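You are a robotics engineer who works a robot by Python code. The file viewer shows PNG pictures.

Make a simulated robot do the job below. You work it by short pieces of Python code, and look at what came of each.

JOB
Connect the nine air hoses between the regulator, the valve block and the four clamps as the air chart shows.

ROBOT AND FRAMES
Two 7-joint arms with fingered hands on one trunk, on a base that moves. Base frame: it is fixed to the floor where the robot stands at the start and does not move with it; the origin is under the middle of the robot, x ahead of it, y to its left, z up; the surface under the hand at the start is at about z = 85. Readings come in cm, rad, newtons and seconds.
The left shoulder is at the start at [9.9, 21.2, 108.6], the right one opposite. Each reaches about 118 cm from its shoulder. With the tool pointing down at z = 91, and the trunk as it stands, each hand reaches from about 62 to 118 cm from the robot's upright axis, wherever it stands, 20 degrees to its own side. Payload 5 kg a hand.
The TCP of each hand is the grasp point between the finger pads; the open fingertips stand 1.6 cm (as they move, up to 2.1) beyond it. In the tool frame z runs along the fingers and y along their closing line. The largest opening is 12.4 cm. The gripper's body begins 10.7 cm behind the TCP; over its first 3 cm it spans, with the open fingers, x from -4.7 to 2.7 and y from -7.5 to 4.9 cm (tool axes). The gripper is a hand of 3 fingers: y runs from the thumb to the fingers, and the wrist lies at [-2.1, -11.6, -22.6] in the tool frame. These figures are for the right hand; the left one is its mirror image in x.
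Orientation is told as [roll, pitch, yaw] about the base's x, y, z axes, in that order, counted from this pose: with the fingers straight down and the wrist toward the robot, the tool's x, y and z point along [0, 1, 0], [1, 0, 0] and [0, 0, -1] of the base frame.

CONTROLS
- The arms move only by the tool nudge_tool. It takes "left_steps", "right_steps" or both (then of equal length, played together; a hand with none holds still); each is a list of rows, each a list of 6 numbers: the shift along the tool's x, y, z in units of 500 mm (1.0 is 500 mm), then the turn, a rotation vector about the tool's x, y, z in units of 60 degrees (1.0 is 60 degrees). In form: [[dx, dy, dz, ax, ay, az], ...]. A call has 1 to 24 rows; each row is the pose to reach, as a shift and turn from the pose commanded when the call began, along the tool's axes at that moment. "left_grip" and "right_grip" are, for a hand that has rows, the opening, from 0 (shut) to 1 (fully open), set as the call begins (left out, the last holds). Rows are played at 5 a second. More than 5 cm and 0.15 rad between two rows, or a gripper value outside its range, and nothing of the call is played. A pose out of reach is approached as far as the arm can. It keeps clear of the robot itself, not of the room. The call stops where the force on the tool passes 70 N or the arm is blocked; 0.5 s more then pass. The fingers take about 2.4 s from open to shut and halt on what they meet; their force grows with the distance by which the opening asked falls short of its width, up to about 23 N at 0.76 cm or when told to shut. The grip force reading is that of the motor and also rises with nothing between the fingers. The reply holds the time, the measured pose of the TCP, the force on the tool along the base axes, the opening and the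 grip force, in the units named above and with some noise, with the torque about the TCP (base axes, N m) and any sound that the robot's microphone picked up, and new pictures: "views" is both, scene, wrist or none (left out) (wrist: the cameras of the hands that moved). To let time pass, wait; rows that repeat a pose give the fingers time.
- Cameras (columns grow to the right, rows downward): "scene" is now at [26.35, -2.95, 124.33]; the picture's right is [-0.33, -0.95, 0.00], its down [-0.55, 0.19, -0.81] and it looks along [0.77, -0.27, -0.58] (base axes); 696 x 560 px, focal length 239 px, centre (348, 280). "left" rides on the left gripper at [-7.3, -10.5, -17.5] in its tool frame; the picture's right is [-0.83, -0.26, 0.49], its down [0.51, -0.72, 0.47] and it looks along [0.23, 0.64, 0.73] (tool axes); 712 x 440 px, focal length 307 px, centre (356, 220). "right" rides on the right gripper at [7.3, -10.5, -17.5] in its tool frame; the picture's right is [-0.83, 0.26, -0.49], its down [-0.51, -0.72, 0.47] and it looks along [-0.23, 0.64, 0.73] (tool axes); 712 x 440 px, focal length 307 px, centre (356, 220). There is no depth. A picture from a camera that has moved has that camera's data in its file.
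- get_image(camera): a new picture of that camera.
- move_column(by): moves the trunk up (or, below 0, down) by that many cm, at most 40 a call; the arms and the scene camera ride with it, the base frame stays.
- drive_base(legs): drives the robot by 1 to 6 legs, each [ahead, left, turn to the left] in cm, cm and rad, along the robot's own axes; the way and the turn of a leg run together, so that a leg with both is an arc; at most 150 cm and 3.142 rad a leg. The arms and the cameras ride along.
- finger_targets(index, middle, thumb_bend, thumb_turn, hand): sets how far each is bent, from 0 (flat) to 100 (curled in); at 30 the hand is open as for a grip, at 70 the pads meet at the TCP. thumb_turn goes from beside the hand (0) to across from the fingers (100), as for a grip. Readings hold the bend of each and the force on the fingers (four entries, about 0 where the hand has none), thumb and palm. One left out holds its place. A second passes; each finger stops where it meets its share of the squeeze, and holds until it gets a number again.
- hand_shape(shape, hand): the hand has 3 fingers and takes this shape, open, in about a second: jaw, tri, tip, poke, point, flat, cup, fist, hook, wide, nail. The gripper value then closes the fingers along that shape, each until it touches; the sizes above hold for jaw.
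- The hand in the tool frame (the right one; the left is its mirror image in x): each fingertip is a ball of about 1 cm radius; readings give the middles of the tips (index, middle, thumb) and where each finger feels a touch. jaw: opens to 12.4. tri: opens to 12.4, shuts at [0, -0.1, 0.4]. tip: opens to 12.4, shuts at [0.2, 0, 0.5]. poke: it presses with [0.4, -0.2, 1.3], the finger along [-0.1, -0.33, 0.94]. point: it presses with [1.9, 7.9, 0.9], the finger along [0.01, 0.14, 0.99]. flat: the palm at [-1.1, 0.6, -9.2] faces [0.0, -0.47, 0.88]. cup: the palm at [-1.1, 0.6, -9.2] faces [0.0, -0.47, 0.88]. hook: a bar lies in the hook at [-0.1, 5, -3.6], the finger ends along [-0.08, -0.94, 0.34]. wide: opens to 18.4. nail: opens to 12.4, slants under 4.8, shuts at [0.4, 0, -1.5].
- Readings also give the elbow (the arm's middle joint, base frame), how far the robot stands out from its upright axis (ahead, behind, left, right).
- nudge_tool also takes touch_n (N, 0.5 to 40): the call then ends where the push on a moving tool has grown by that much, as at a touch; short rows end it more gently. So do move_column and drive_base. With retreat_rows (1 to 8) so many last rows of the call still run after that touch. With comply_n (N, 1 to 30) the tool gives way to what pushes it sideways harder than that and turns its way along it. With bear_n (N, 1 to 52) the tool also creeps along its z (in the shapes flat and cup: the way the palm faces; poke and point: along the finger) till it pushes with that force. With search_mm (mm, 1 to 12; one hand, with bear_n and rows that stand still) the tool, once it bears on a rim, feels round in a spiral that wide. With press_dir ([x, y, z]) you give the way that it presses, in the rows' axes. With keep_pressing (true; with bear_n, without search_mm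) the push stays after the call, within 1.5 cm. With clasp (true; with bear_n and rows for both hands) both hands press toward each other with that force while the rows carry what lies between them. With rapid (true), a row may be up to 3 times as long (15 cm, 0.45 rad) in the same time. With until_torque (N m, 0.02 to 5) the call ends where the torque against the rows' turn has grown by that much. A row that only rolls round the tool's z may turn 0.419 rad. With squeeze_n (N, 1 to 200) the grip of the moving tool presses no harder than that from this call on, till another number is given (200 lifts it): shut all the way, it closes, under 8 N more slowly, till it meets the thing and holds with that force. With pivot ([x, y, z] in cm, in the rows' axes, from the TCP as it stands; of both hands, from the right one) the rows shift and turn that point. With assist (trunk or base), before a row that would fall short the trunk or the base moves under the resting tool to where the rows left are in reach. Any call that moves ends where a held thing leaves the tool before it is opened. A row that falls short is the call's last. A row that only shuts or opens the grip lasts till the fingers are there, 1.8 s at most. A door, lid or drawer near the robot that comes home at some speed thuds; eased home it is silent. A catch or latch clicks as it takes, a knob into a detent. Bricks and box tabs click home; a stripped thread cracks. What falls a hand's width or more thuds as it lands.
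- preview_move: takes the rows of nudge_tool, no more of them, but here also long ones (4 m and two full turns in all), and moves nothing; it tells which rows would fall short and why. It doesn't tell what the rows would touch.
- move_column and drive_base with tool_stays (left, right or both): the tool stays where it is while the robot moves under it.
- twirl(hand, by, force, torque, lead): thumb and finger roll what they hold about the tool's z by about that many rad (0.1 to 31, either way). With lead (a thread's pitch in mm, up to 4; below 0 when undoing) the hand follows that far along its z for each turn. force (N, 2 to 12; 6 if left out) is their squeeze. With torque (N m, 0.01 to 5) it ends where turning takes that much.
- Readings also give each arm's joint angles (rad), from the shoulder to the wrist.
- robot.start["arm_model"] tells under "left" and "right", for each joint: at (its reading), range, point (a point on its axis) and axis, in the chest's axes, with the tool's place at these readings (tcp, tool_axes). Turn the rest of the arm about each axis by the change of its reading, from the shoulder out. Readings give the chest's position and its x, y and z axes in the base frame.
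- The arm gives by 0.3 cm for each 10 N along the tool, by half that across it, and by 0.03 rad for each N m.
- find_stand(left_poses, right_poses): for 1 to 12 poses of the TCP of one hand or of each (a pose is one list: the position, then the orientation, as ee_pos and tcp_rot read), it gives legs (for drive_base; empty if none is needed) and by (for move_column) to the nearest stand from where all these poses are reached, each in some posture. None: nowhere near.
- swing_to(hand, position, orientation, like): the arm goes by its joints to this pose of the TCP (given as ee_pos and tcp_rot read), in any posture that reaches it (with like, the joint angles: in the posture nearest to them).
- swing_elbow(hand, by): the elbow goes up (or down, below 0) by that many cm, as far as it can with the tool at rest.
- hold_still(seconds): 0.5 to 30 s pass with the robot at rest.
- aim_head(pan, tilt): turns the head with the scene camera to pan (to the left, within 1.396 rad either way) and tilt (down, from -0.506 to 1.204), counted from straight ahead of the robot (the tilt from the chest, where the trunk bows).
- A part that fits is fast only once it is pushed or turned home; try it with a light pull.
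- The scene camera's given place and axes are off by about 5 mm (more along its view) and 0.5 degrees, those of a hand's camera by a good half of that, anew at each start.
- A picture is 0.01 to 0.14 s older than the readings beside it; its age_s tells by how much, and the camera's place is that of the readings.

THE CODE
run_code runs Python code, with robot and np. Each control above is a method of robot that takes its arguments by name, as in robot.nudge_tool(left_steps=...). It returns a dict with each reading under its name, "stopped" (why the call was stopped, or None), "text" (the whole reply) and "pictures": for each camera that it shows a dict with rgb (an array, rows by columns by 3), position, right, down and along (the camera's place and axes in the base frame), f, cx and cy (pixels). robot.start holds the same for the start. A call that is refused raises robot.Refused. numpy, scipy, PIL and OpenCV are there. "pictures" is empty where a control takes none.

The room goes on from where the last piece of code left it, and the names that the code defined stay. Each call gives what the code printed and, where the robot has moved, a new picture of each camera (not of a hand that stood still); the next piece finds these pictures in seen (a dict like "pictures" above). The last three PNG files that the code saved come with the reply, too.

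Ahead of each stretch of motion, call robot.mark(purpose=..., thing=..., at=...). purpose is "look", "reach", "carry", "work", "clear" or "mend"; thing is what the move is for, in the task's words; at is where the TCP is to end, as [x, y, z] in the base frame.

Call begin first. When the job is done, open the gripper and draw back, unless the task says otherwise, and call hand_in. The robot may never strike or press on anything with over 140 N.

Request:
begin()

```text
The code runs in /workdir/runs/start0.
time: 0.0
left_ee_pos: [83.35, 7.92, 118.49]
left_tcp_rot: [0.0, 0.001, 0.001]
left_wrist_force: [0.0, 0.5, 1.0]
left_torque: [0.0, 0.05, 0.01]
left_finger_gap: 12.35
left_grip_force: 0.1
left_shape: jaw
left_bend: [30.0, 30.0, 30.0, 97.0]
left_finger forces: [0.1, 0.1, 0.0, 0.0, 0.0, 0.1]
left_fingertips: [[-0.9, 7.14, 0.45], [1.63, 7.12, 0.41], [-0.02, -7.24, 0.27]]
left_joint angles: [2.135, 0.347, -0.7, 1.555, 0.812, -2.011, 0.724]
left_elbow: [55.88, 35.25, 108.32]
right_ee_pos: [66.33, -44.12, 116.44]
right_tcp_rot: [0.001, 0.0, 0.001]
right_wrist_force: [-0.7, -0.2, 0.7]
right_torque: [0.0, 0.02, -0.05]
right_finger_gap: 12.36
right_grip_force: 0.1
right_shape: jaw
right_bend: [30.0, 30.0, 30.0, 97.0]
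right_finger forces: [0.1, 0.0, 0.0, 0.0, 0.1, 0.0]
right_fingertips: [[0.85, 7.1, 0.48], [-1.61, 7.23, 0.52], [-0.02, -7.11, 0.23]]
right_joint angles: [0.552, 2.018, 0.436, 1.894, -1.342, 1.157, -2.616]
right_elbow: [15.12, -63.92, 130.59]
trunk travel left (down, up): [-27.5, 28.8]
robot x, y, heading: [0.21, 0.02, 0.003]
stands out: [92.9, 29.7, 44.6, 73.0]
chest position: [8.33, -0.04, 109.97]
chest axes: [[0.8074, 0.0, -0.59], [0.0, 1.0, 0.0], [0.59, 0.0, 0.8074]]
head pan, tilt: [-0.332, 0.62]
at 0 s; pictures: scene, right, left
```

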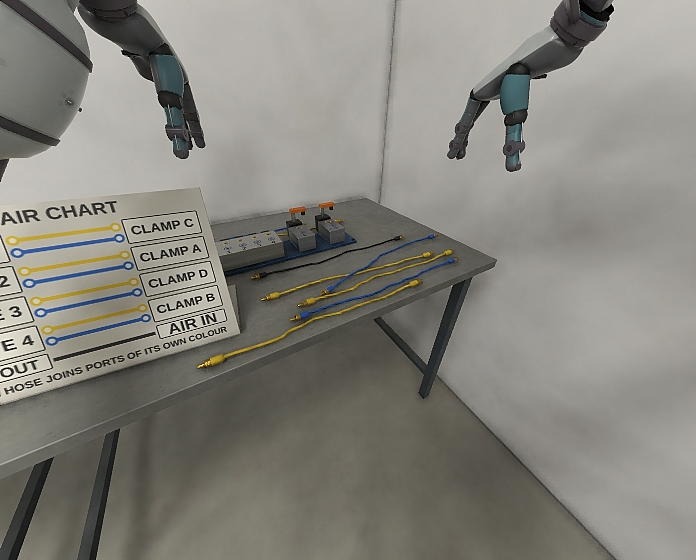

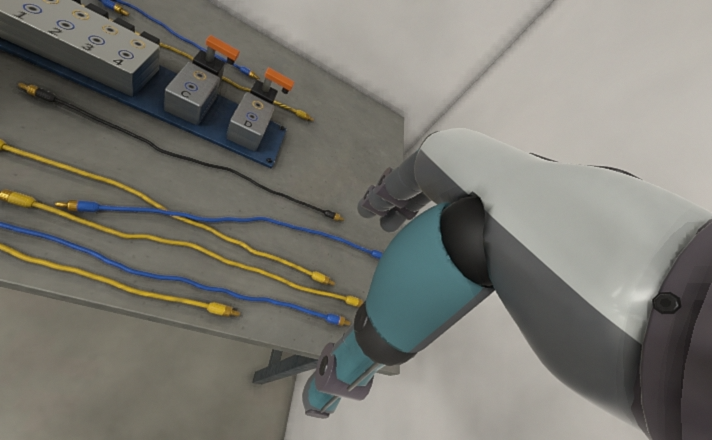

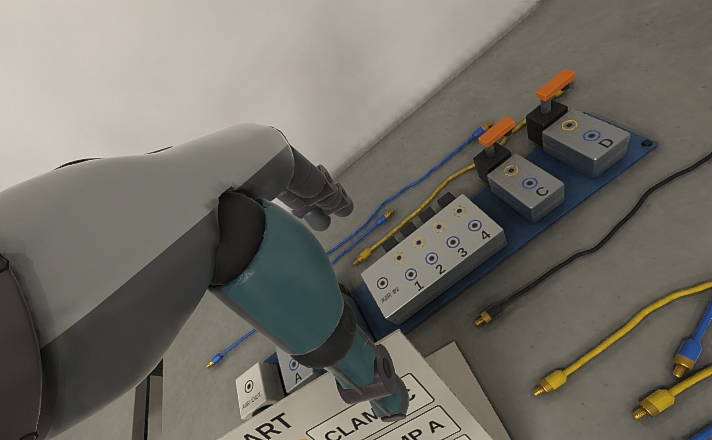

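```python
import numpy as np, cv2, json
from PIL import Image
print(robot.start.keys())
print(robot.start['arm_model'])
for k,p in robot.start['pictures'].items():
    print(k,{a:(b if a!='rgb' else b.shape) for a,b in p.items()})
def up(p,name,s=2,box=None):
    im=p['rgb']
    if box: im=im[box[1]:box[3],box[0]:box[2]]
    Image.fromarray(cv2.resize(np.ascontiguousarray(im),None,fx=s,fy=s,interpolation=cv2.INTER_CUBIC)).save(name)
P0=robot.start['pictures']
up(P0['scene'],'a.png',3,(0,150,520,450))
up(P0['left'],'b.png',2)
up(P0['right'],'c.png',2)
print([m for m in dir(robot) if not m.startswith('_')])
```

```text
dict_keys(['stopped', 'text', 'time', 'left_ee_pos', 'left_tcp_rot', 'left_wrist_force', 'left_torque', 'left_finger_gap', 'left_grip_force', 'left_shape', 'left_bend', 'left_finger forces', 'left_fingertips', 'left_joint angles', 'left_elbow', 'right_ee_pos', 'right_tcp_rot', 'right_wrist_force', 'right_torque', 'right_finger_gap', 'right_grip_force', 'right_shape', 'right_bend', 'right_finger forces', 'right_fingertips', 'right_joint angles', 'right_elbow', 'trunk travel left (down, up)', 'robot x, y, heading', 'stands out', 'chest position', 'chest axes', 'head pan, tilt', 'pictures', 'arm_model'])
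{'left': {'at': [2.13384, 0.34715, -0.69935, 1.55474, 0.81245, -2.0101, 0.72449], 'range': [[-1.15192, 2.96706], [-0.40143, 2.56563], [-2.56563, 2.56563], [0.03491, 2.51327], [-2.86234, 2.86234], [-2.00713, 2.00713], [-3.00197, 3.00197]], 'point': [[2.0, 12.79, 0.0], [2.0, 21.17, 0.0], [13.41, 26.05, 7.2], [39.24, 35.27, 26.76], [39.13, 28.05, 39.42], [32.81, 10.04, 62.6], [38.07, 10.04, 61.01]], 'axis': [[0.0, -1.0, 0.0], [-0.5338, 0.0, 0.8456], [-0.7952, -0.3401, -0.502], [0.5638, -0.7196, -0.4054], [0.2106, 0.5999, -0.7719], [-0.1921, -0.7488, -0.6343], [-0.9571, 0.0, 0.2898]], 'slides': [False, False, False, False, False, False, False], 'tcp': [55.46, 7.9, 51.23], 'tool_axes': [[0.0, 1.0, 0.0], [0.8074, 0.0, 0.59], [0.59, 0.0, -0.8074]]}, 'right': {'at': [0.5517, 2.01795, 0.43668, 1.89333, -1.34303, 1.15698, -2.61607], 'range': [[-1.15192, 2.96706], [-0.40143, 2.56563], [-2.56563, 2.56563], [0.03491, 2.51327], [-2.86234, 2.86234], [-2.00713, 2.00713], [-3.00197, 3.00197]], 'point': [[2.0, -12.8, 0.0], [2.0, -21.17, 0.0], [-1.25, -34.11, 5.28], [-6.79, -63.65, 20.49], [1.77, -60.02, 31.72], [20.22, -46.23, 50.99], [25.48, -46.23, 49.4]], 'axis': [[0.0, -1.0, 0.0], [-0.8517, 0.0, -0.5241], [-0.2266, -0.9017, 0.3683], [-0.7884, 0.3919, 0.4742], [0.6143, 0.4593, 0.6416], [-0.1453, 0.8651, -0.4801], [0.9571, 0.0, -0.2896]], 'slides': [False, False, False, False, False, False, False], 'tcp': [42.87, -44.1, 39.62], 'tool_axes': [[0.0, 1.0, 0.0], [0.8073, 0.0, 0.5901], [0.5901, 0.0, -0.8073]]}}
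scene {'position': array([ 26.35,  -2.95, 124.33]), 'right': array([-0.3256, -0.9455,  0.    ]), 'down': array([-0.5489,  0.189 , -0.8142]), 'along': array([ 0.7698, -0.2651, -0.5806]), 'f': 238.6, 'cx': 348.0, 'cy': 280.0, 'age_s': 0.033, 'rgb': (560, 696, 3)}
right {'position': array([ 55.95, -36.82, 133.94]), 'right': array([ 0.2602, -0.8301,  0.4931]), 'down': array([-0.722 , -0.5063, -0.4715]), 'along': array([ 0.6411, -0.2334, -0.7311]), 'f': 306.8, 'cx': 356.0, 'cy': 220.0, 'age_s': 0.048, 'rgb': (440, 712, 3)}
left {'position': array([ 72.77,   0.72, 136.  ]), 'right': array([-0.263 , -0.8291, -0.4934]), 'down': array([-0.7205,  0.5088, -0.4711]), 'along': array([ 0.6417,  0.2316, -0.7312]), 'f': 306.8, 'cx': 356.0, 'cy': 220.0, 'age_s': 0.03, 'rgb': (440, 712, 3)}
['Refused', 'start']
at 0 s; pictures: a.png, b.png, c.png
```

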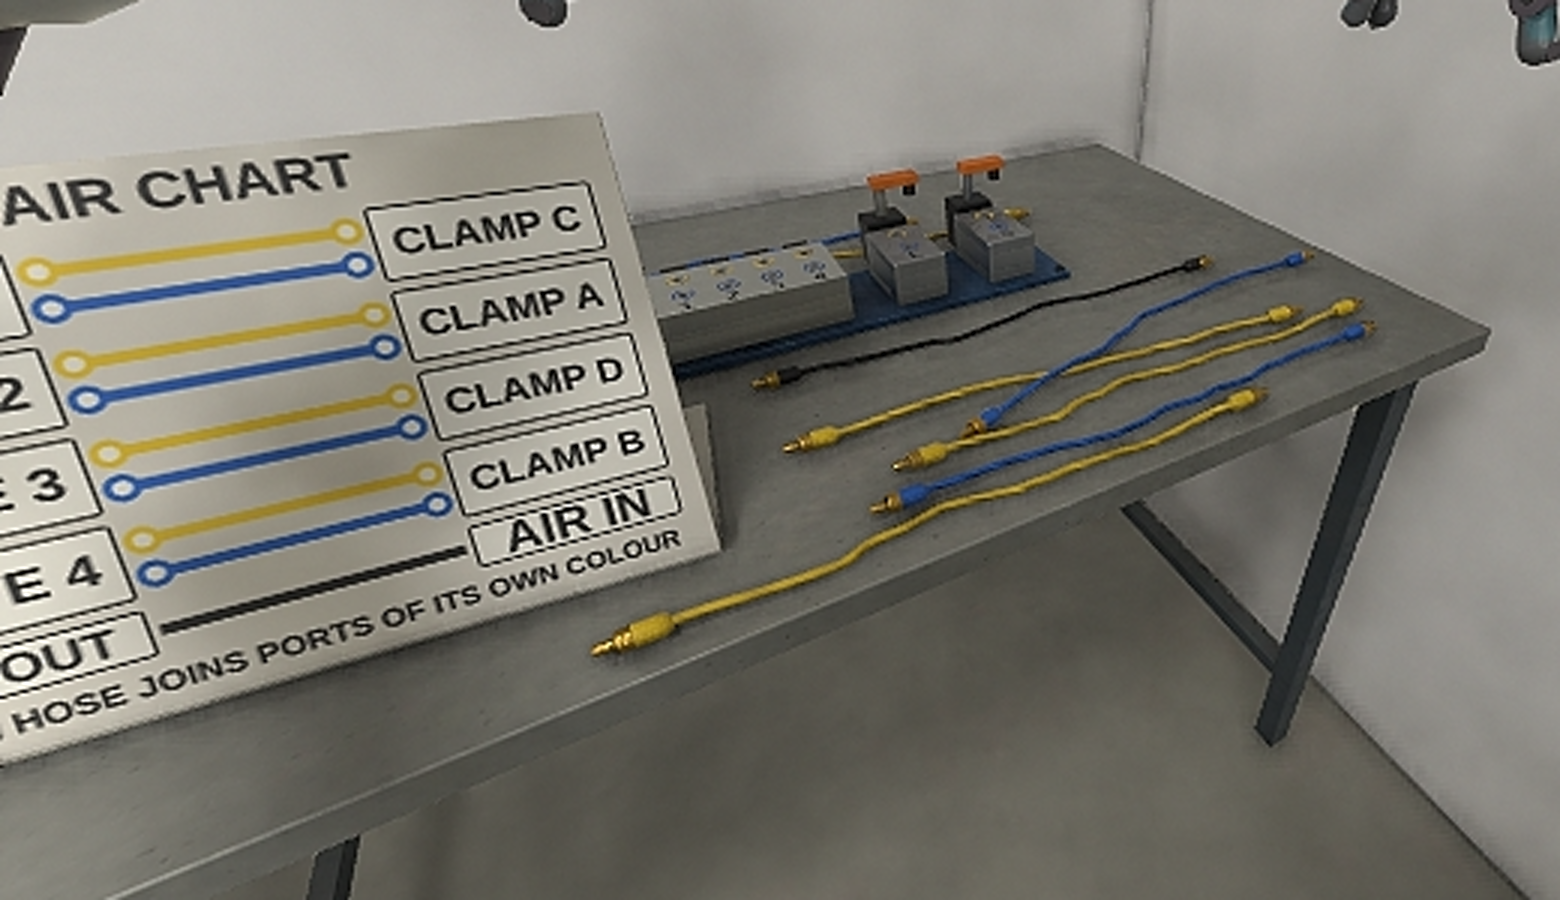

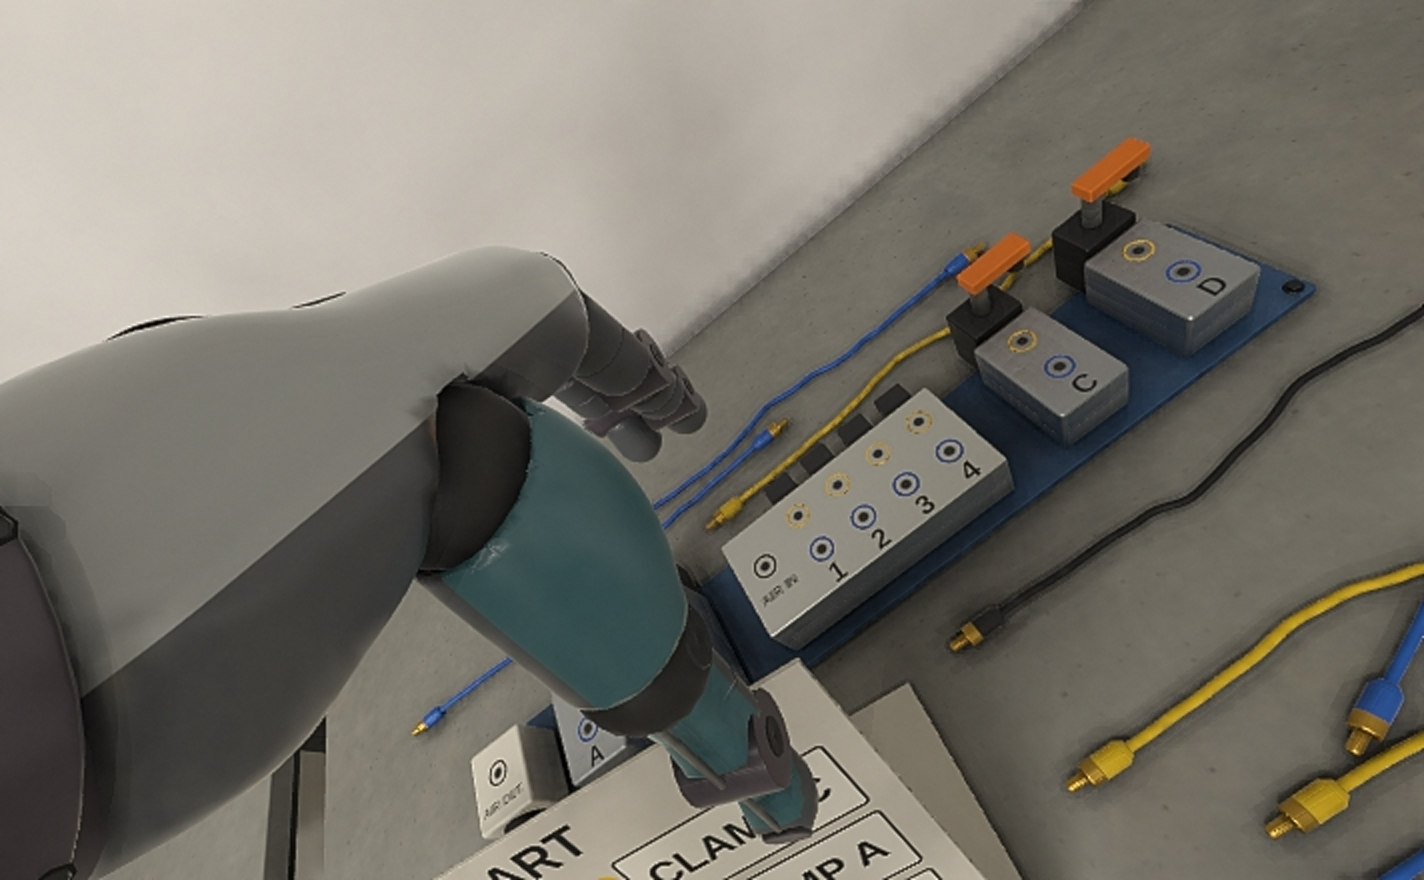

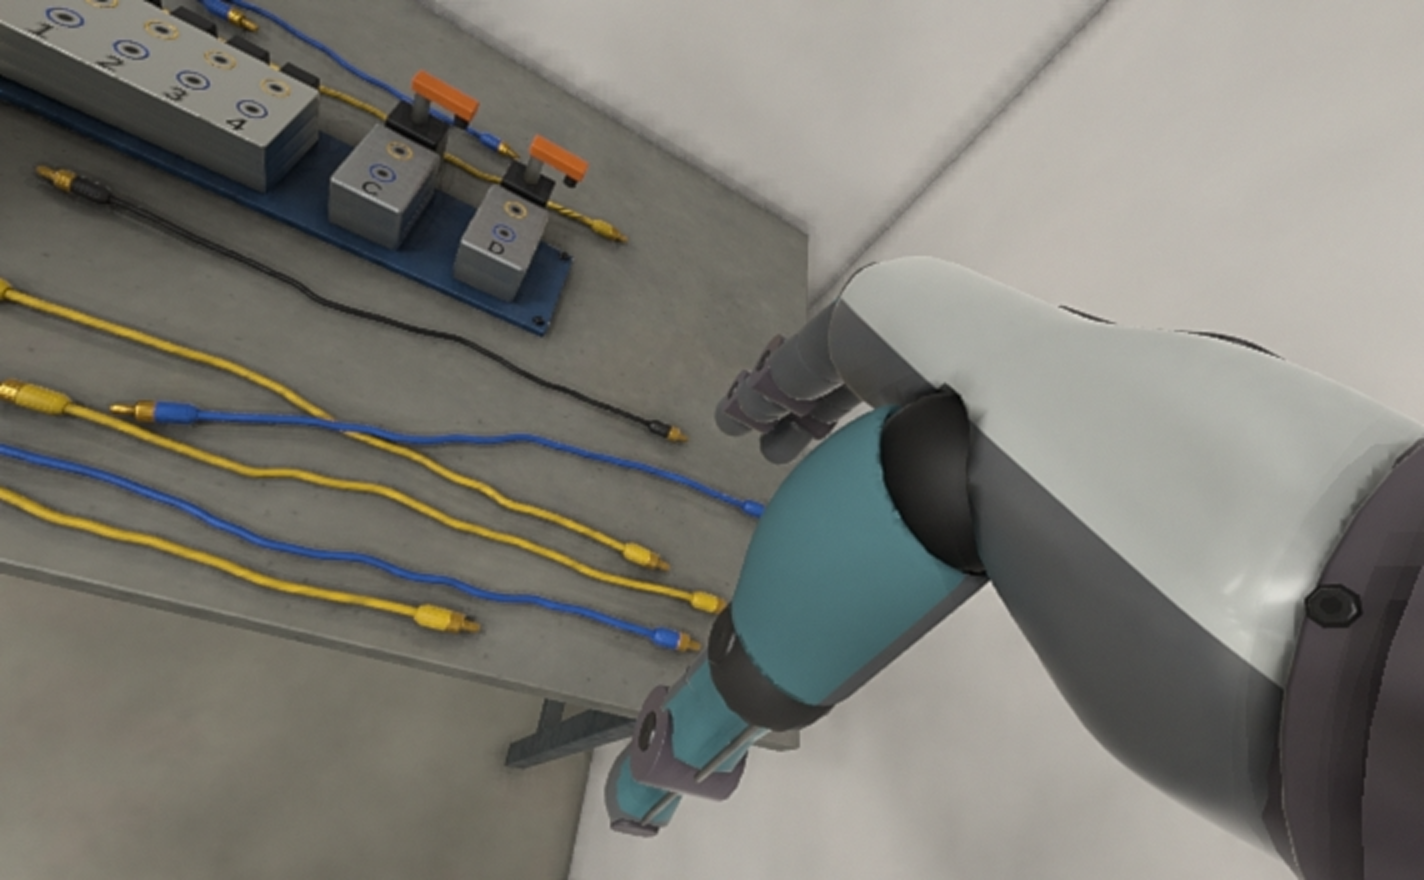

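```python
robot.mark(purpose="look", thing="air chart", at=[83.35,7.92,118.49])
r=robot.aim_head(pan=0.35, tilt=0.55)
print(r['text'])
S1=r['pictures']['scene']
up(S1,'a.png',2)
```

```text
time: 1.4
left_ee_pos: [83.34, 7.92, 118.49]
left_tcp_rot: [0.0, 0.001, 0.001]
left_wrist_force: [0.8, 0.0, 0.6]
left_torque: [0.02, 0.0, 0.0]
left_finger_gap: 12.35
left_grip_force: 0.0
left_shape: jaw
left_bend: [30.0, 30.0, 30.0, 97.0]
left_finger forces: [0.0, 0.0, 0.1, 0.0, 0.0, 0.0]
left_fingertips: [[-0.9, 7.14, 0.45], [1.63, 7.12, 0.41], [-0.02, -7.24, 0.27]]
left_joint angles: [2.135, 0.347, -0.7, 1.555, 0.812, -2.011, 0.724]
left_elbow: [55.88, 35.25, 108.32]
right_ee_pos: [66.33, -44.12, 116.44]
right_tcp_rot: [0.001, 0.0, 0.001]
right_wrist_force: [0.8, -1.4, 0.0]
right_torque: [0.04, -0.04, 0.0]
right_finger_gap: 12.4
right_grip_force: 0.0
right_shape: jaw
right_bend: [30.0, 30.0, 30.0, 97.0]
right_finger forces: [0.0, 0.0, 0.1, 0.1, 0.0, 0.0]
right_fingertips: [[0.85, 7.1, 0.48], [-1.61, 7.23, 0.52], [-0.02, -7.11, 0.23]]
right_joint angles: [0.552, 2.018, 0.436, 1.894, -1.342, 1.157, -2.616]
right_elbow: [15.12, -63.92, 130.59]
trunk travel left (down, up): [-27.5, 28.8]
robot x, y, heading: [0.21, 0.02, 0.003]
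stands out: [92.8, 29.7, 44.6, 73.0]
chest position: [8.33, -0.04, 109.97]
chest axes: [[0.8074, 0.0, -0.59], [0.0, 1.0, 0.0], [0.59, 0.0, 0.8074]]
head pan, tilt: [0.353, 0.55]
at 1 s; pictures: scene, a.png
```

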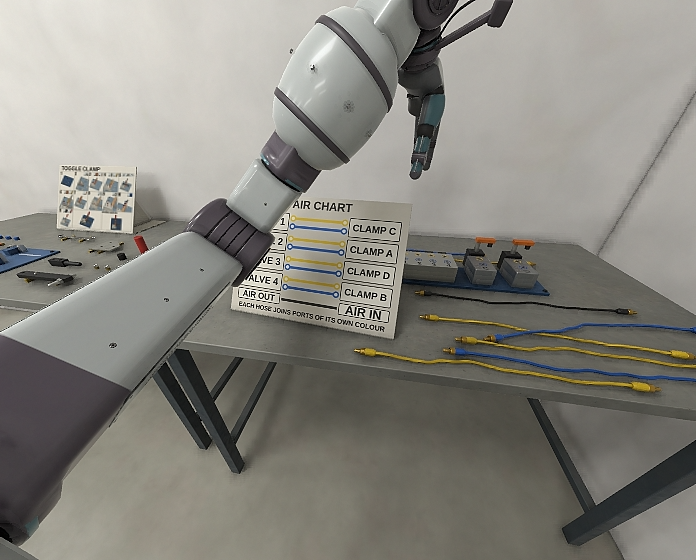

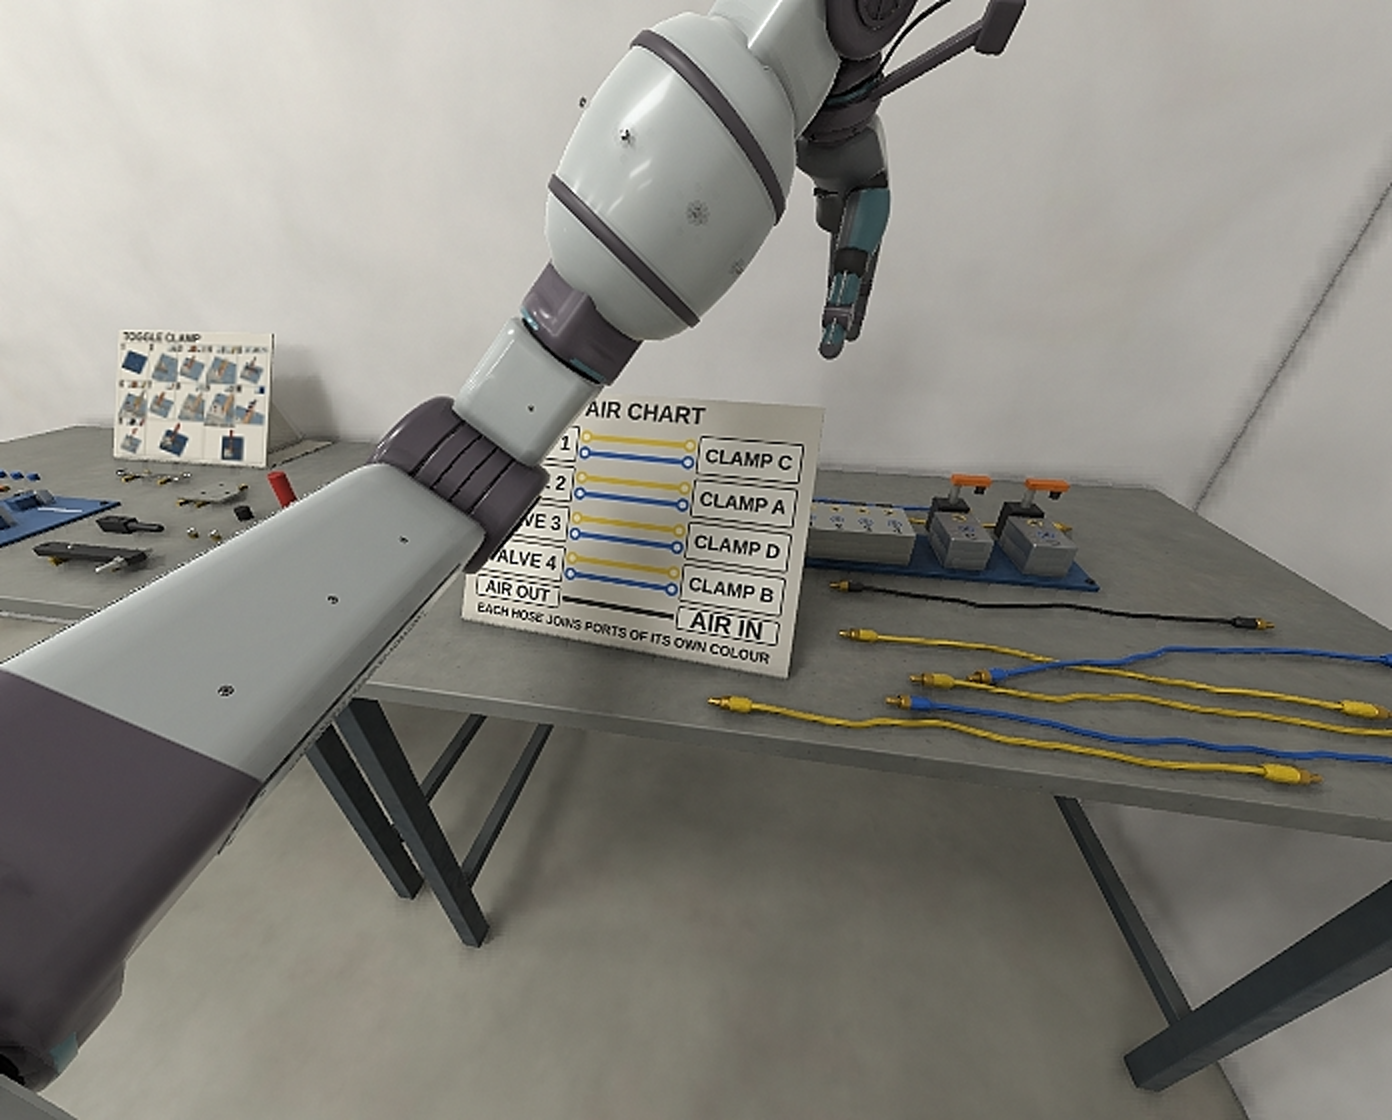

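```python
def ray(p,u,v):
    d=p['along']+p['right']*(u-p['cx'])/p['f']+p['down']*(v-p['cy'])/p['f']
    return np.array(p['position'],float), d/np.linalg.norm(d)
def onz(p,u,v,z):
    o,d=ray(p,u,v); return o+d*(z-o[2])/d[2]
def proj(p,X):
    X=np.asarray(X,float)-p['position']
    w=X@p['along']
    return np.stack([p['cx']+p['f']*(X@p['right'])/w, p['cy']+p['f']*(X@p['down'])/w],-1)
def tri(obs):
    A=np.zeros((3,3));b=np.zeros(3)
    for p,u,v in obs:
        o,d=ray(p,u,v);M=np.eye(3)-np.outer(d,d);A+=M;b+=M@o
    X=np.linalg.solve(A,b)
    return X,[np.round(proj(p,X)-[u,v],1).tolist() for p,u,v in obs]
np.set_printoptions(precision=2,suppress=True,linewidth=160)
L,R,S=P0['left'],P0['right'],P0['scene']
def h(x,y): return ((x+.5)/2-.5,(y+.5)/2-.5)
pts={'b1':((822,548),(65,17)),'b2':((863,516),(130,49)),'b3':((906,484),(193,80)),'b4':((949,451),(252,109)),
'y2':((838,484),(162,29)),'y3':((878,453),(220,59)),'y4':((919,421),(276,87)),
'Cy':((1022,341),(400,151)),'Cb':((1059,366),(383,173)),'Dy':((1138,250),(516,210)),'Db':((1183,271),(505,233)),
'blk_tip':((950,647),(37,171)),'blueTip':((1353,754),(110,409)),'screw':((1293,286),(540,321)),'bluefar':((987,246),(516,157)),'bluefar2':((790,423),(259,27))}
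for k,(a,b) in pts.items():
    print(k,*tri([(L,*h(*a)),(R,*h(*b))]))
print('table corners',onz(S,496,261,85),onz(S,366,198,85),onz(S1,187,343,85), onz(S1,577,243,85))
for n,(u,v) in {'chartBR':(788,677),'chartBL':(461,619)}.items(): print(n,onz(S1,*h(u,v),85))
print('chartTR',tri([(S1,*h(824,406)),(L,*h(797,659)),(S,(600.5)/3-.5,150+113.5/3-.5)]))
```

```text
b1 [96.24  9.38 90.81] [[0.0, 0.0], [0.1, 0.0]]
b2 [96.95  5.23 90.89] [[0.0, 0.2], [0.3, -0.1]]
b3 [97.64  1.02 90.93] [[-0.0, -0.0], [0.0, 0.0]]
b4 [98.39 -3.13 90.94] [[-0.0, -0.1], [-0.1, 0.1]]
y2 [100.68   5.83  90.97] [[0.0, 0.1], [0.2, -0.0]]
y3 [101.36   1.68  91.01] [[0.0, 0.2], [0.2, -0.1]]
y4 [102.08  -2.51  91.09] [[0.0, 0.1], [0.1, -0.0]]
Cy [103.88 -12.66  91.07] [[-0.0, 0.1], [0.1, -0.0]]
Cb [100.15 -13.35  91.11] [[-0.0, -0.1], [-0.1, 0.1]]
Dy [105.72 -23.47  91.23] [[-0.0, 0.2], [0.1, -0.1]]
Db [102.   -24.18  91.26] [[-0.0, -0.2], [-0.1, 0.1]]
blk_tip [86.79  4.59 85.  ] [[0.0, 0.1], [0.2, -0.0]]
blueTip [ 72.93 -12.06  85.55] [[-0.7, -2.1], [-1.9, 0.7]]
screw [ 99.34 -30.75  86.2 ] [[-0.1, -0.5], [-0.3, 0.2]]
bluefar [119.37 -17.89  86.24] [[0.0, 0.2], [0.2, -0.1]]
bluefar2 [113.63   7.89  85.69] [[-0.2, -1.2], [-1.1, 0.6]]
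table corners [ 72.98 -69.04  85.  ] [148.46 -55.43  85.  ] [49.9  50.21 85.  ] [150.01 -56.07  85.  ]
chartBR [67.31  7.02 85.  ]
chartBL [62.8  50.03 85.  ]
chartTR (array([ 81.41,   8.42, 112.03]), [[0.3, 0.2], [-3.1, 1.6], [1.2, 0.0]])
at 1 s; pictures: none, as the robot has not moved
```

```python
TH=np.radians(9.75)
U=np.array([np.cos(TH),np.sin(TH),0]);V=np.array([-np.sin(TH),np.cos(TH),0]);Z=np.array([0,0,1.])
def B(u,v,z): return u*U+v*V+z*Z
def T(X): X=np.asarray(X,float); return np.stack([X@U,X@V,X[...,2]],-1)
def ortho(p,z,u0,u1,v0,v1,s=10,grid=10):
    us=u1-(np.arange(int((u1-u0)*s))+.5)/s; vs=v1-(np.arange(int((v1-v0)*s))+.5)/s
    vv,uu=np.meshgrid(vs,us)
    X=uu[...,None]*U+vv[...,None]*V+z*Z
    w=(X-p['position'])@p['along']
    px=proj(p,X).astype(np.float32); px[w<1]=-10
    im=cv2.remap(p['rgb'],px[...,0],px[...,1],cv2.INTER_CUBIC)
    if grid:
        ov=im.copy()
        for u in np.arange(np.ceil(u0/grid)*grid,u1,grid):
            y=int((u1-u)*s);cv2.line(ov,(0,y),(im.shape[1],y),(255,0,0),1);cv2.putText(im,'%g'%u,(2,y-2),0,.45,(255,0,0),1);cv2.putText(ov,'%g'%u,(2,y-2),0,.45,(255,0,0),1)
        for v in np.arange(np.ceil(v0/grid)*grid,v1,grid):
            x=int((v1-v)*s);cv2.line(ov,(x,0),(x,im.shape[0]),(255,0,0),1);cv2.putText(im,'%g'%v,(x+2,12),0,.45,(255,0,0),1);cv2.putText(ov,'%g'%v,(x+2,12),0,.45,(255,0,0),1)
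        im=cv2.addWeighted(im,.65,ov,.35,0)
    return im
def sv(im,n): Image.fromarray(im).save(n)
sv(ortho(L,85.4,50,145,-90,50,10),'a.png')
sv(ortho(R,85.4,50,145,-90,50,10),'b.png')
sv(ortho(S,85.4,50,145,-90,50,10),'c.png')
for k,(a,b) in pts.items():
    print(k,T(tri([(L,*h(*a)),(R,*h(*b))])[0]))
```

```text
b1 [96.44 -7.05 90.81]
b2 [ 96.43 -11.26  90.89]
b3 [ 96.4  -15.53  90.93]
b4 [ 96.44 -19.75  90.94]
y2 [100.21 -11.3   90.97]
y3 [100.18 -15.51  91.01]
y4 [100.18 -19.76  91.09]
Cy [100.24 -30.07  91.07]
Cb [ 96.44 -30.12  91.11]
Dy [100.22 -41.03  91.23]
Db [ 96.43 -41.11  91.26]
blk_tip [ 86.31 -10.17  85.  ]
blueTip [ 69.83 -24.23  85.55]
screw [ 92.7  -47.13  86.2 ]
bluefar [114.61 -37.85  86.24]
bluefar2 [113.33 -11.46  85.69]
at 1 s; pictures: a.png, b.png, c.png
```

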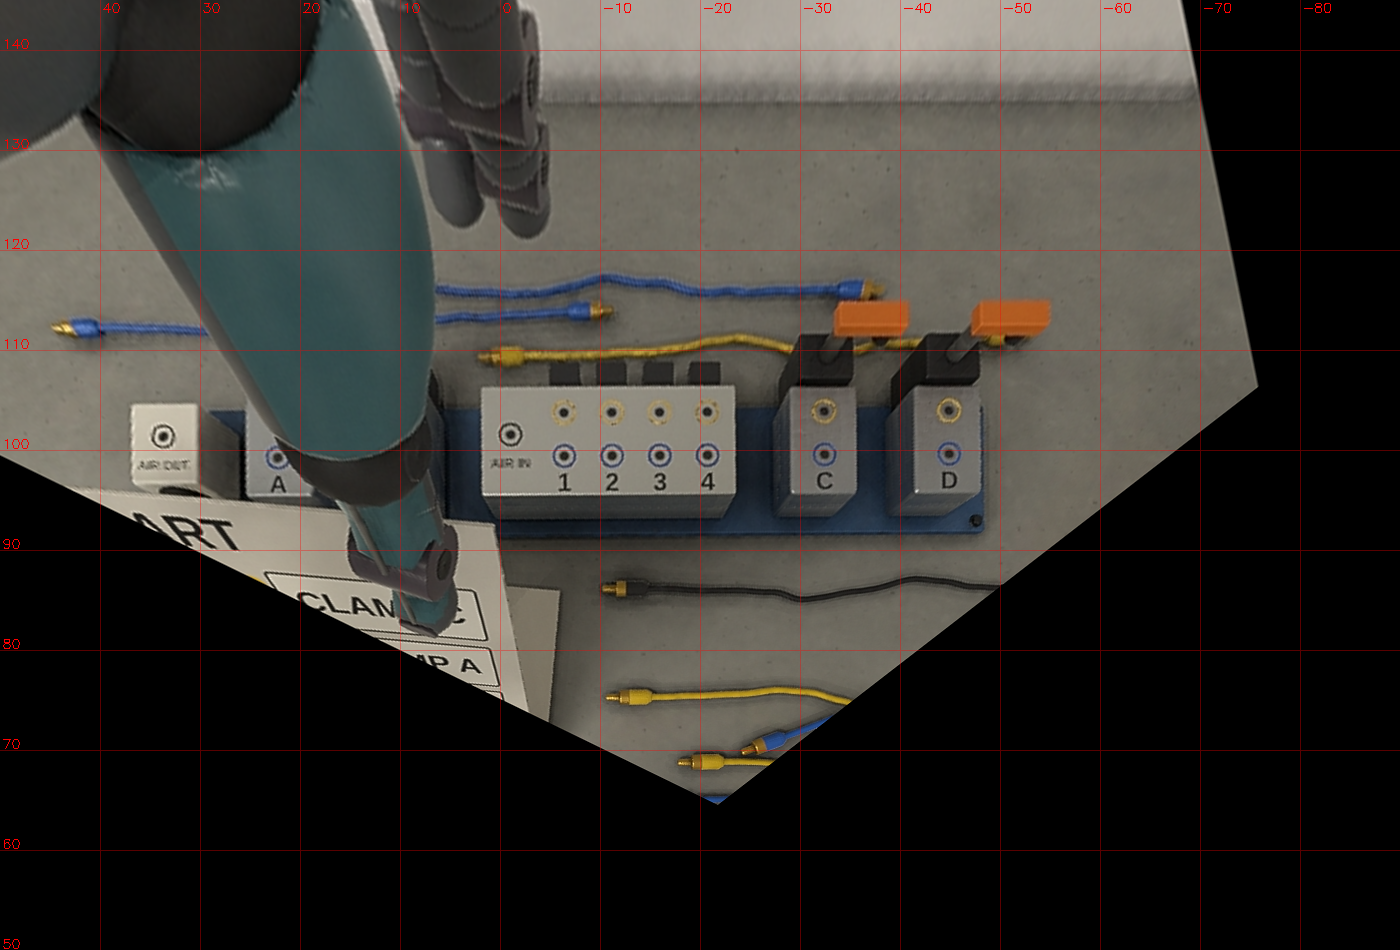

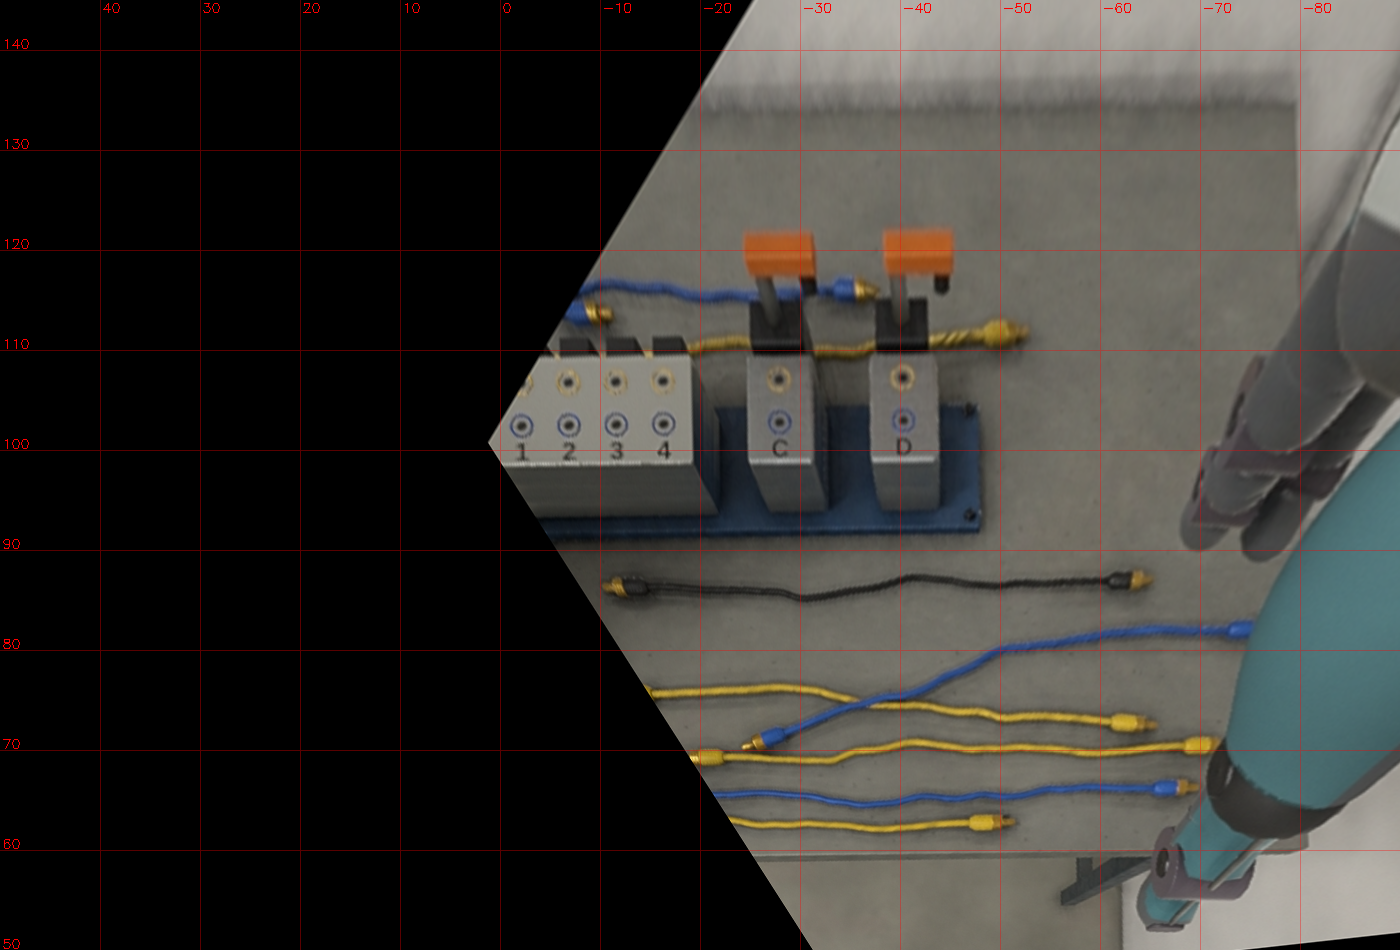

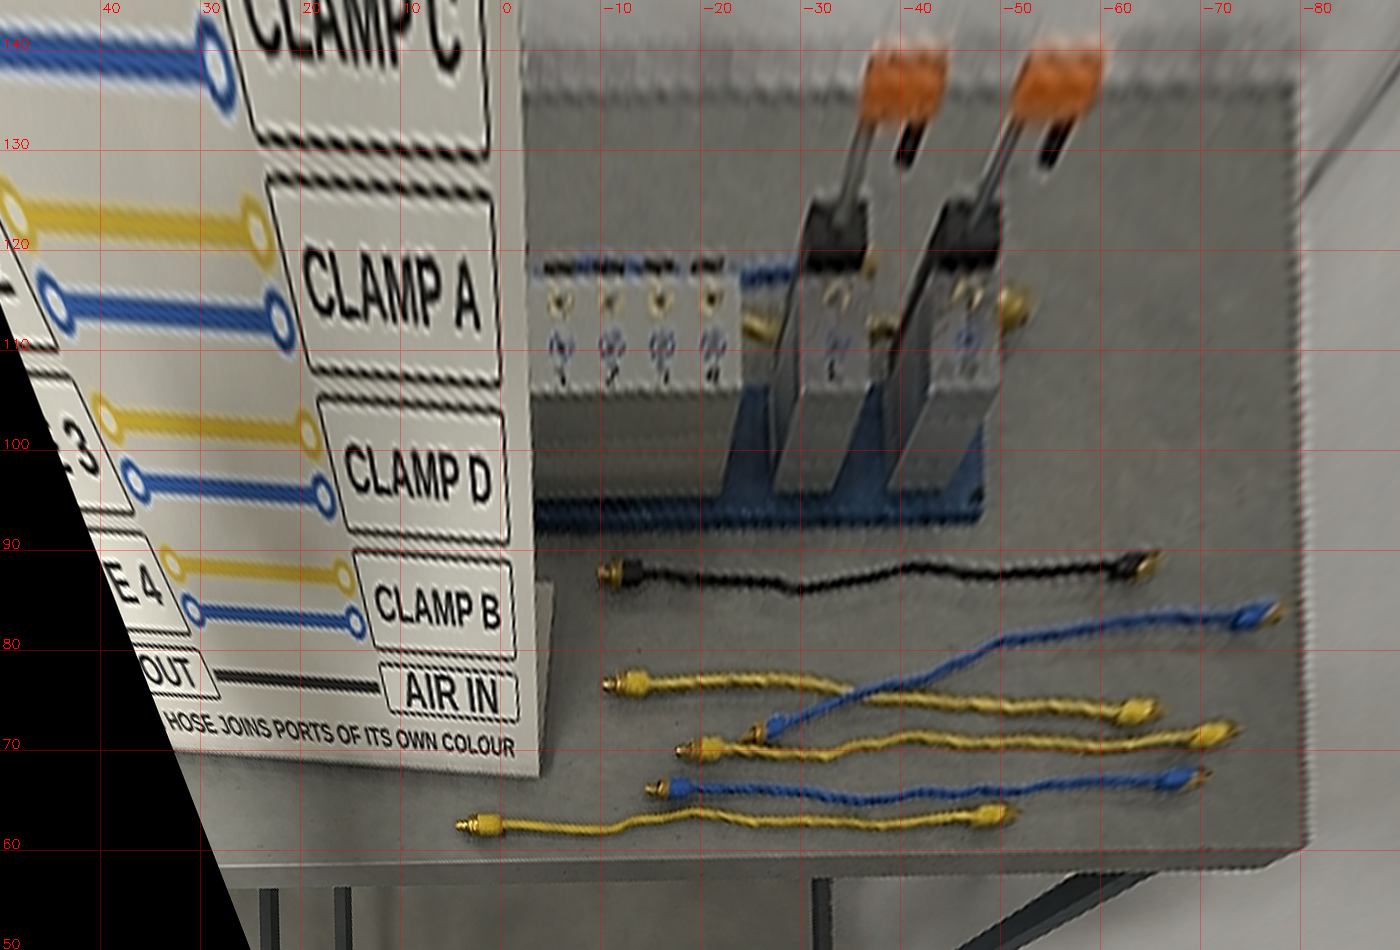

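```python
from scipy.spatial.transform import Rotation as Ro, Slerp
from scipy.optimize import least_squares
R0=np.array([[0,1,0],[1,0,0],[0,0,-1.]]).T
def rpy2R(a): return Ro.from_euler('xyz',a).as_matrix()@R0
def R2rpy(Rm): return Ro.from_matrix(Rm@R0.T).as_euler('xyz')
def Rz(a): return Ro.from_euler('z',a,degrees=True).as_matrix()
def Rx(a): return Ro.from_euler('x',a,degrees=True).as_matrix()
def Ry(a): return Ro.from_euler('y',a,degrees=True).as_matrix()
RT=Rz(np.degrees(TH))
def ori(roll,yaw,pitch=0):
    # table frame; roll>0: fingers point to the left (hand leans right)
    return RT@Rz(yaw)@Ry(pitch)@Rx(roll)@R0
AM=robot.start['arm_model']
def fk(side,q,st):
    m=AM[side]; Rm=np.eye(3); t=np.zeros(3); pts=[];axs=[]
    for i in range(7):
        p=np.array(m['point'][i]);a=np.array(m['axis'][i]);a=a/np.linalg.norm(a)
        pts.append(Rm@p+t);axs.append(Rm@a)
        Ri=Ro.from_rotvec(a*(q[i]-m['at'][i])).as_matrix()
        t=Rm@(p-Ri@p)+t; Rm=Rm@Ri
    C=np.array(st['chest axes']).T;c=np.array(st['chest position'])
    return C@(Rm@np.array(m['tcp'])+t)+c, C@Rm@np.array(m['tool_axes']).T, np.array(pts)@C.T+c, np.array(axs)@C.T
st=r
for s in('left','right'):
    p,Rm,J,A=fk(s,st[s+'_joint angles'],st);print(s,p,R2rpy(Rm));print(T(J));print('tool frame',(J[4:]-p)@Rm, A[6]@Rm)
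print(ori(45,0)[:,2]@RT)
def pose(X,Rm): return list(map(float,X))+list(map(float,R2rpy(Rm)))
Lp=[pose(B(62.3,1,86),ori(45,0)),pose(B(71,-27,86),ori(45,-20)),pose(B(86,-13,86),ori(45,0)),pose(B(96.4,-7,94),ori(-45,80)),pose(B(100,-15.5,94),ori(-45,70)),pose(B(100,7,94),ori(-45,-20)),pose(B(98,27,96),ori(-45,-20))]
Rp=[pose(B(62.8,-48,86),ori(-45,0)),pose(B(82,-74,86),ori(-45,0)),pose(B(66,-66,86),ori(-45,0)),pose(B(100,-41,94),ori(45,-45)),pose(B(100,-11,94),ori(45,-45)),pose(B(98,-2,94),ori(45,-20))]
print(robot.find_stand(left_poses=Lp,right_poses=Rp))
print('wall corner',T(onz(S,381,200,85)),'floor line',T(onz(S,440,376,0)),T(onz(S,612,555,0)))
```

```text
left [ 83.31   7.86 118.67] [ 0. -0. -0.]
[[ 11.96  10.88 108.79]
 [ 13.38  19.14 108.79]
 [ 27.47  21.67 107.89]
 [ 60.96  25.26 108.48]
 [ 67.    16.89 118.77]
 [ 72.36  -2.32 141.21]
 [ 75.63  -2.88 136.82]]
tool frame [[ 20.13 -20.14  -0.08]
 [  2.14 -11.58 -22.54]
 [  2.14  -8.27 -18.16]] [-0.  -0.6 -0.8]
right [ 66.29 -44.11 116.63] [0. 0. 0.]
[[  7.63 -14.34 108.79]
 [  6.21 -22.59 108.79]
 [  4.5  -35.42 114.97]
 [  3.93 -65.3  130.52]
 [ 17.89 -64.01 134.53]
 [ 46.11 -54.86 139.18]
 [ 49.37 -55.41 134.79]]
tool frame [[-15.92 -37.84 -17.88]
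 [ -2.13 -11.58 -22.54]
 [ -2.13  -8.27 -18.16]] [0.  0.6 0.8]
[-0.    0.71 -0.71]
{'stopped': None, 'text': 'legs: [[7.5, 7.5, 0.0]]\nby: 0.0', 'legs': [[7.5, 7.5, 0.0]], 'by': 0.0, 'pictures': {}}
wall corner [130.05 -84.92  85.  ] floor line [ 69.76 -91.88   0.  ] [ -7.68 -92.48   0.  ]
at 1 s; pictures: scene
```

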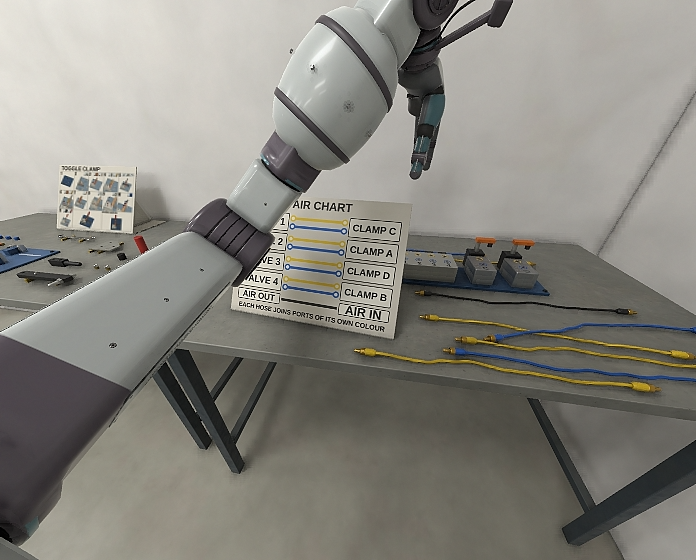

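```python
import time
robot.mark(purpose="reach", thing="air hoses", at=[83.35,7.92,118.49])
r=robot.move_column(by=27, tool_stays='both')
print(r['text']); st=r
for s in('left','right'):
    p,Rm,J,A=fk(s,st[s+'_joint angles'],st);print(s,T(p));print(T(J))
```

```text
time: 6.2
left_ee_pos: [83.24, 7.93, 118.28]
left_tcp_rot: [0.0, 0.003, 0.001]
left_wrist_force: [0.0, 0.5, 0.7]
left_torque: [0.03, 0.02, -0.05]
left_finger_gap: 12.35
left_grip_force: 0.1
left_shape: jaw
left_bend: [30.0, 30.0, 30.0, 97.0]
left_finger forces: [0.1, 0.0, 0.1, 0.0, 0.0, 0.1]
left_fingertips: [[-0.9, 7.14, 0.45], [1.63, 7.12, 0.41], [-0.02, -7.24, 0.27]]
left_joint angles: [1.401, 0.449, -0.904, 1.555, 0.7, -1.595, 0.777]
left_elbow: [44.27, 39.38, 122.5]
right_ee_pos: [66.39, -44.18, 116.48]
right_tcp_rot: [0.001, 0.0, 0.001]
right_wrist_force: [0.7, -0.2, 1.4]
right_torque: [-0.02, 0.0, -0.01]
right_finger_gap: 12.4
right_grip_force: 0.0
right_shape: jaw
right_bend: [30.0, 30.0, 30.0, 97.0]
right_finger forces: [0.0, 0.1, 0.1, 0.0, 0.1, 0.0]
right_fingertips: [[0.85, 7.1, 0.48], [-1.61, 7.23, 0.52], [-0.02, -7.11, 0.23]]
right_joint angles: [-0.316, 2.079, 0.276, 1.93, -1.73, 0.635, -2.328]
right_elbow: [16.94, -62.73, 155.57]
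trunk travel left (down, up): [-54.5, 1.8]
robot x, y, heading: [0.21, 0.02, 0.003]
stands out: [92.9, 26.0, 49.0, 71.9]
chest position: [0.17, -0.04, 136.68]
chest axes: [[0.9804, 0.0, -0.1972], [0.0, 1.0, 0.0], [0.1972, 0.0001, 0.9804]]
head pan, tilt: [0.353, 0.55]
left [ 83.43  -6.41 118.5 ]
[[  4.26  12.2  136.29]
 [  5.68  20.46 136.29]
 [ 18.62  24.56 131.63]
 [ 50.31  31.28 122.4 ]
 [ 59.56  21.26 127.56]
 [ 72.39  -2.3  141.04]
 [ 75.65  -2.87 136.65]]
right [ 57.91 -54.71 116.54]
[[ -0.07 -13.02 136.29]
 [ -1.49 -21.26 136.29]
 [ -0.23 -34.2  142.36]
 [  6.18 -64.5  155.6 ]
 [ 20.   -63.5  151.06]
 [ 46.16 -54.86 139.09]
 [ 49.41 -55.42 134.7 ]]
at 6 s; pictures: scene
```

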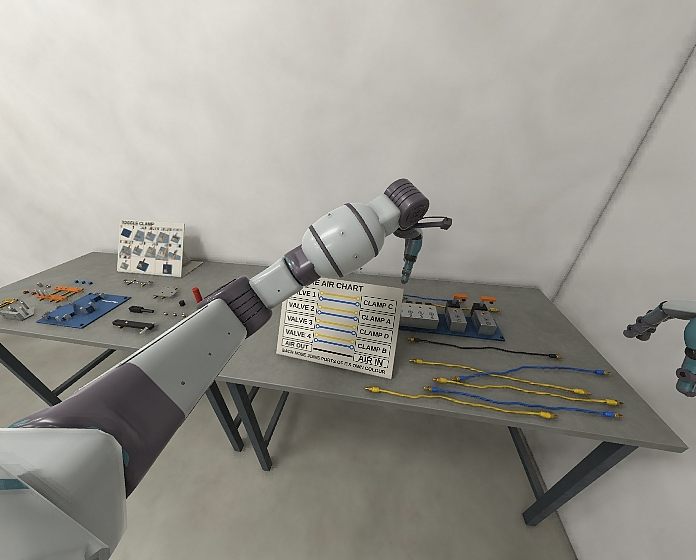

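```python
S2=seen['scene']
robot.mark(purpose="reach", thing="air hose plugs", at=[83.24,7.93,118.28])
r=robot.hand_shape(shape='tip',hand='left')
r=robot.hand_shape(shape='tip',hand='right')
for k in r:
    if any(w in k for w in('bend','tips','gap','shape')): print(k,r[k])
st=r
```

```text
left_finger_gap 11.64
left_shape tip
left_bend [31.0, 93.0, 30.0, 97.0]
left_fingertips [[0.04, 7.05, 0.3], [1.25, -0.51, -5.6], [-0.02, -7.24, 0.27]]
right_finger_gap 11.65
right_shape tip
right_bend [31.0, 92.0, 30.0, 97.0]
right_fingertips [[-0.07, 7.1, 0.36], [-1.32, -0.39, -5.56], [-0.02, -7.11, 0.23]]
at 8 s; pictures: scene, right, left
```

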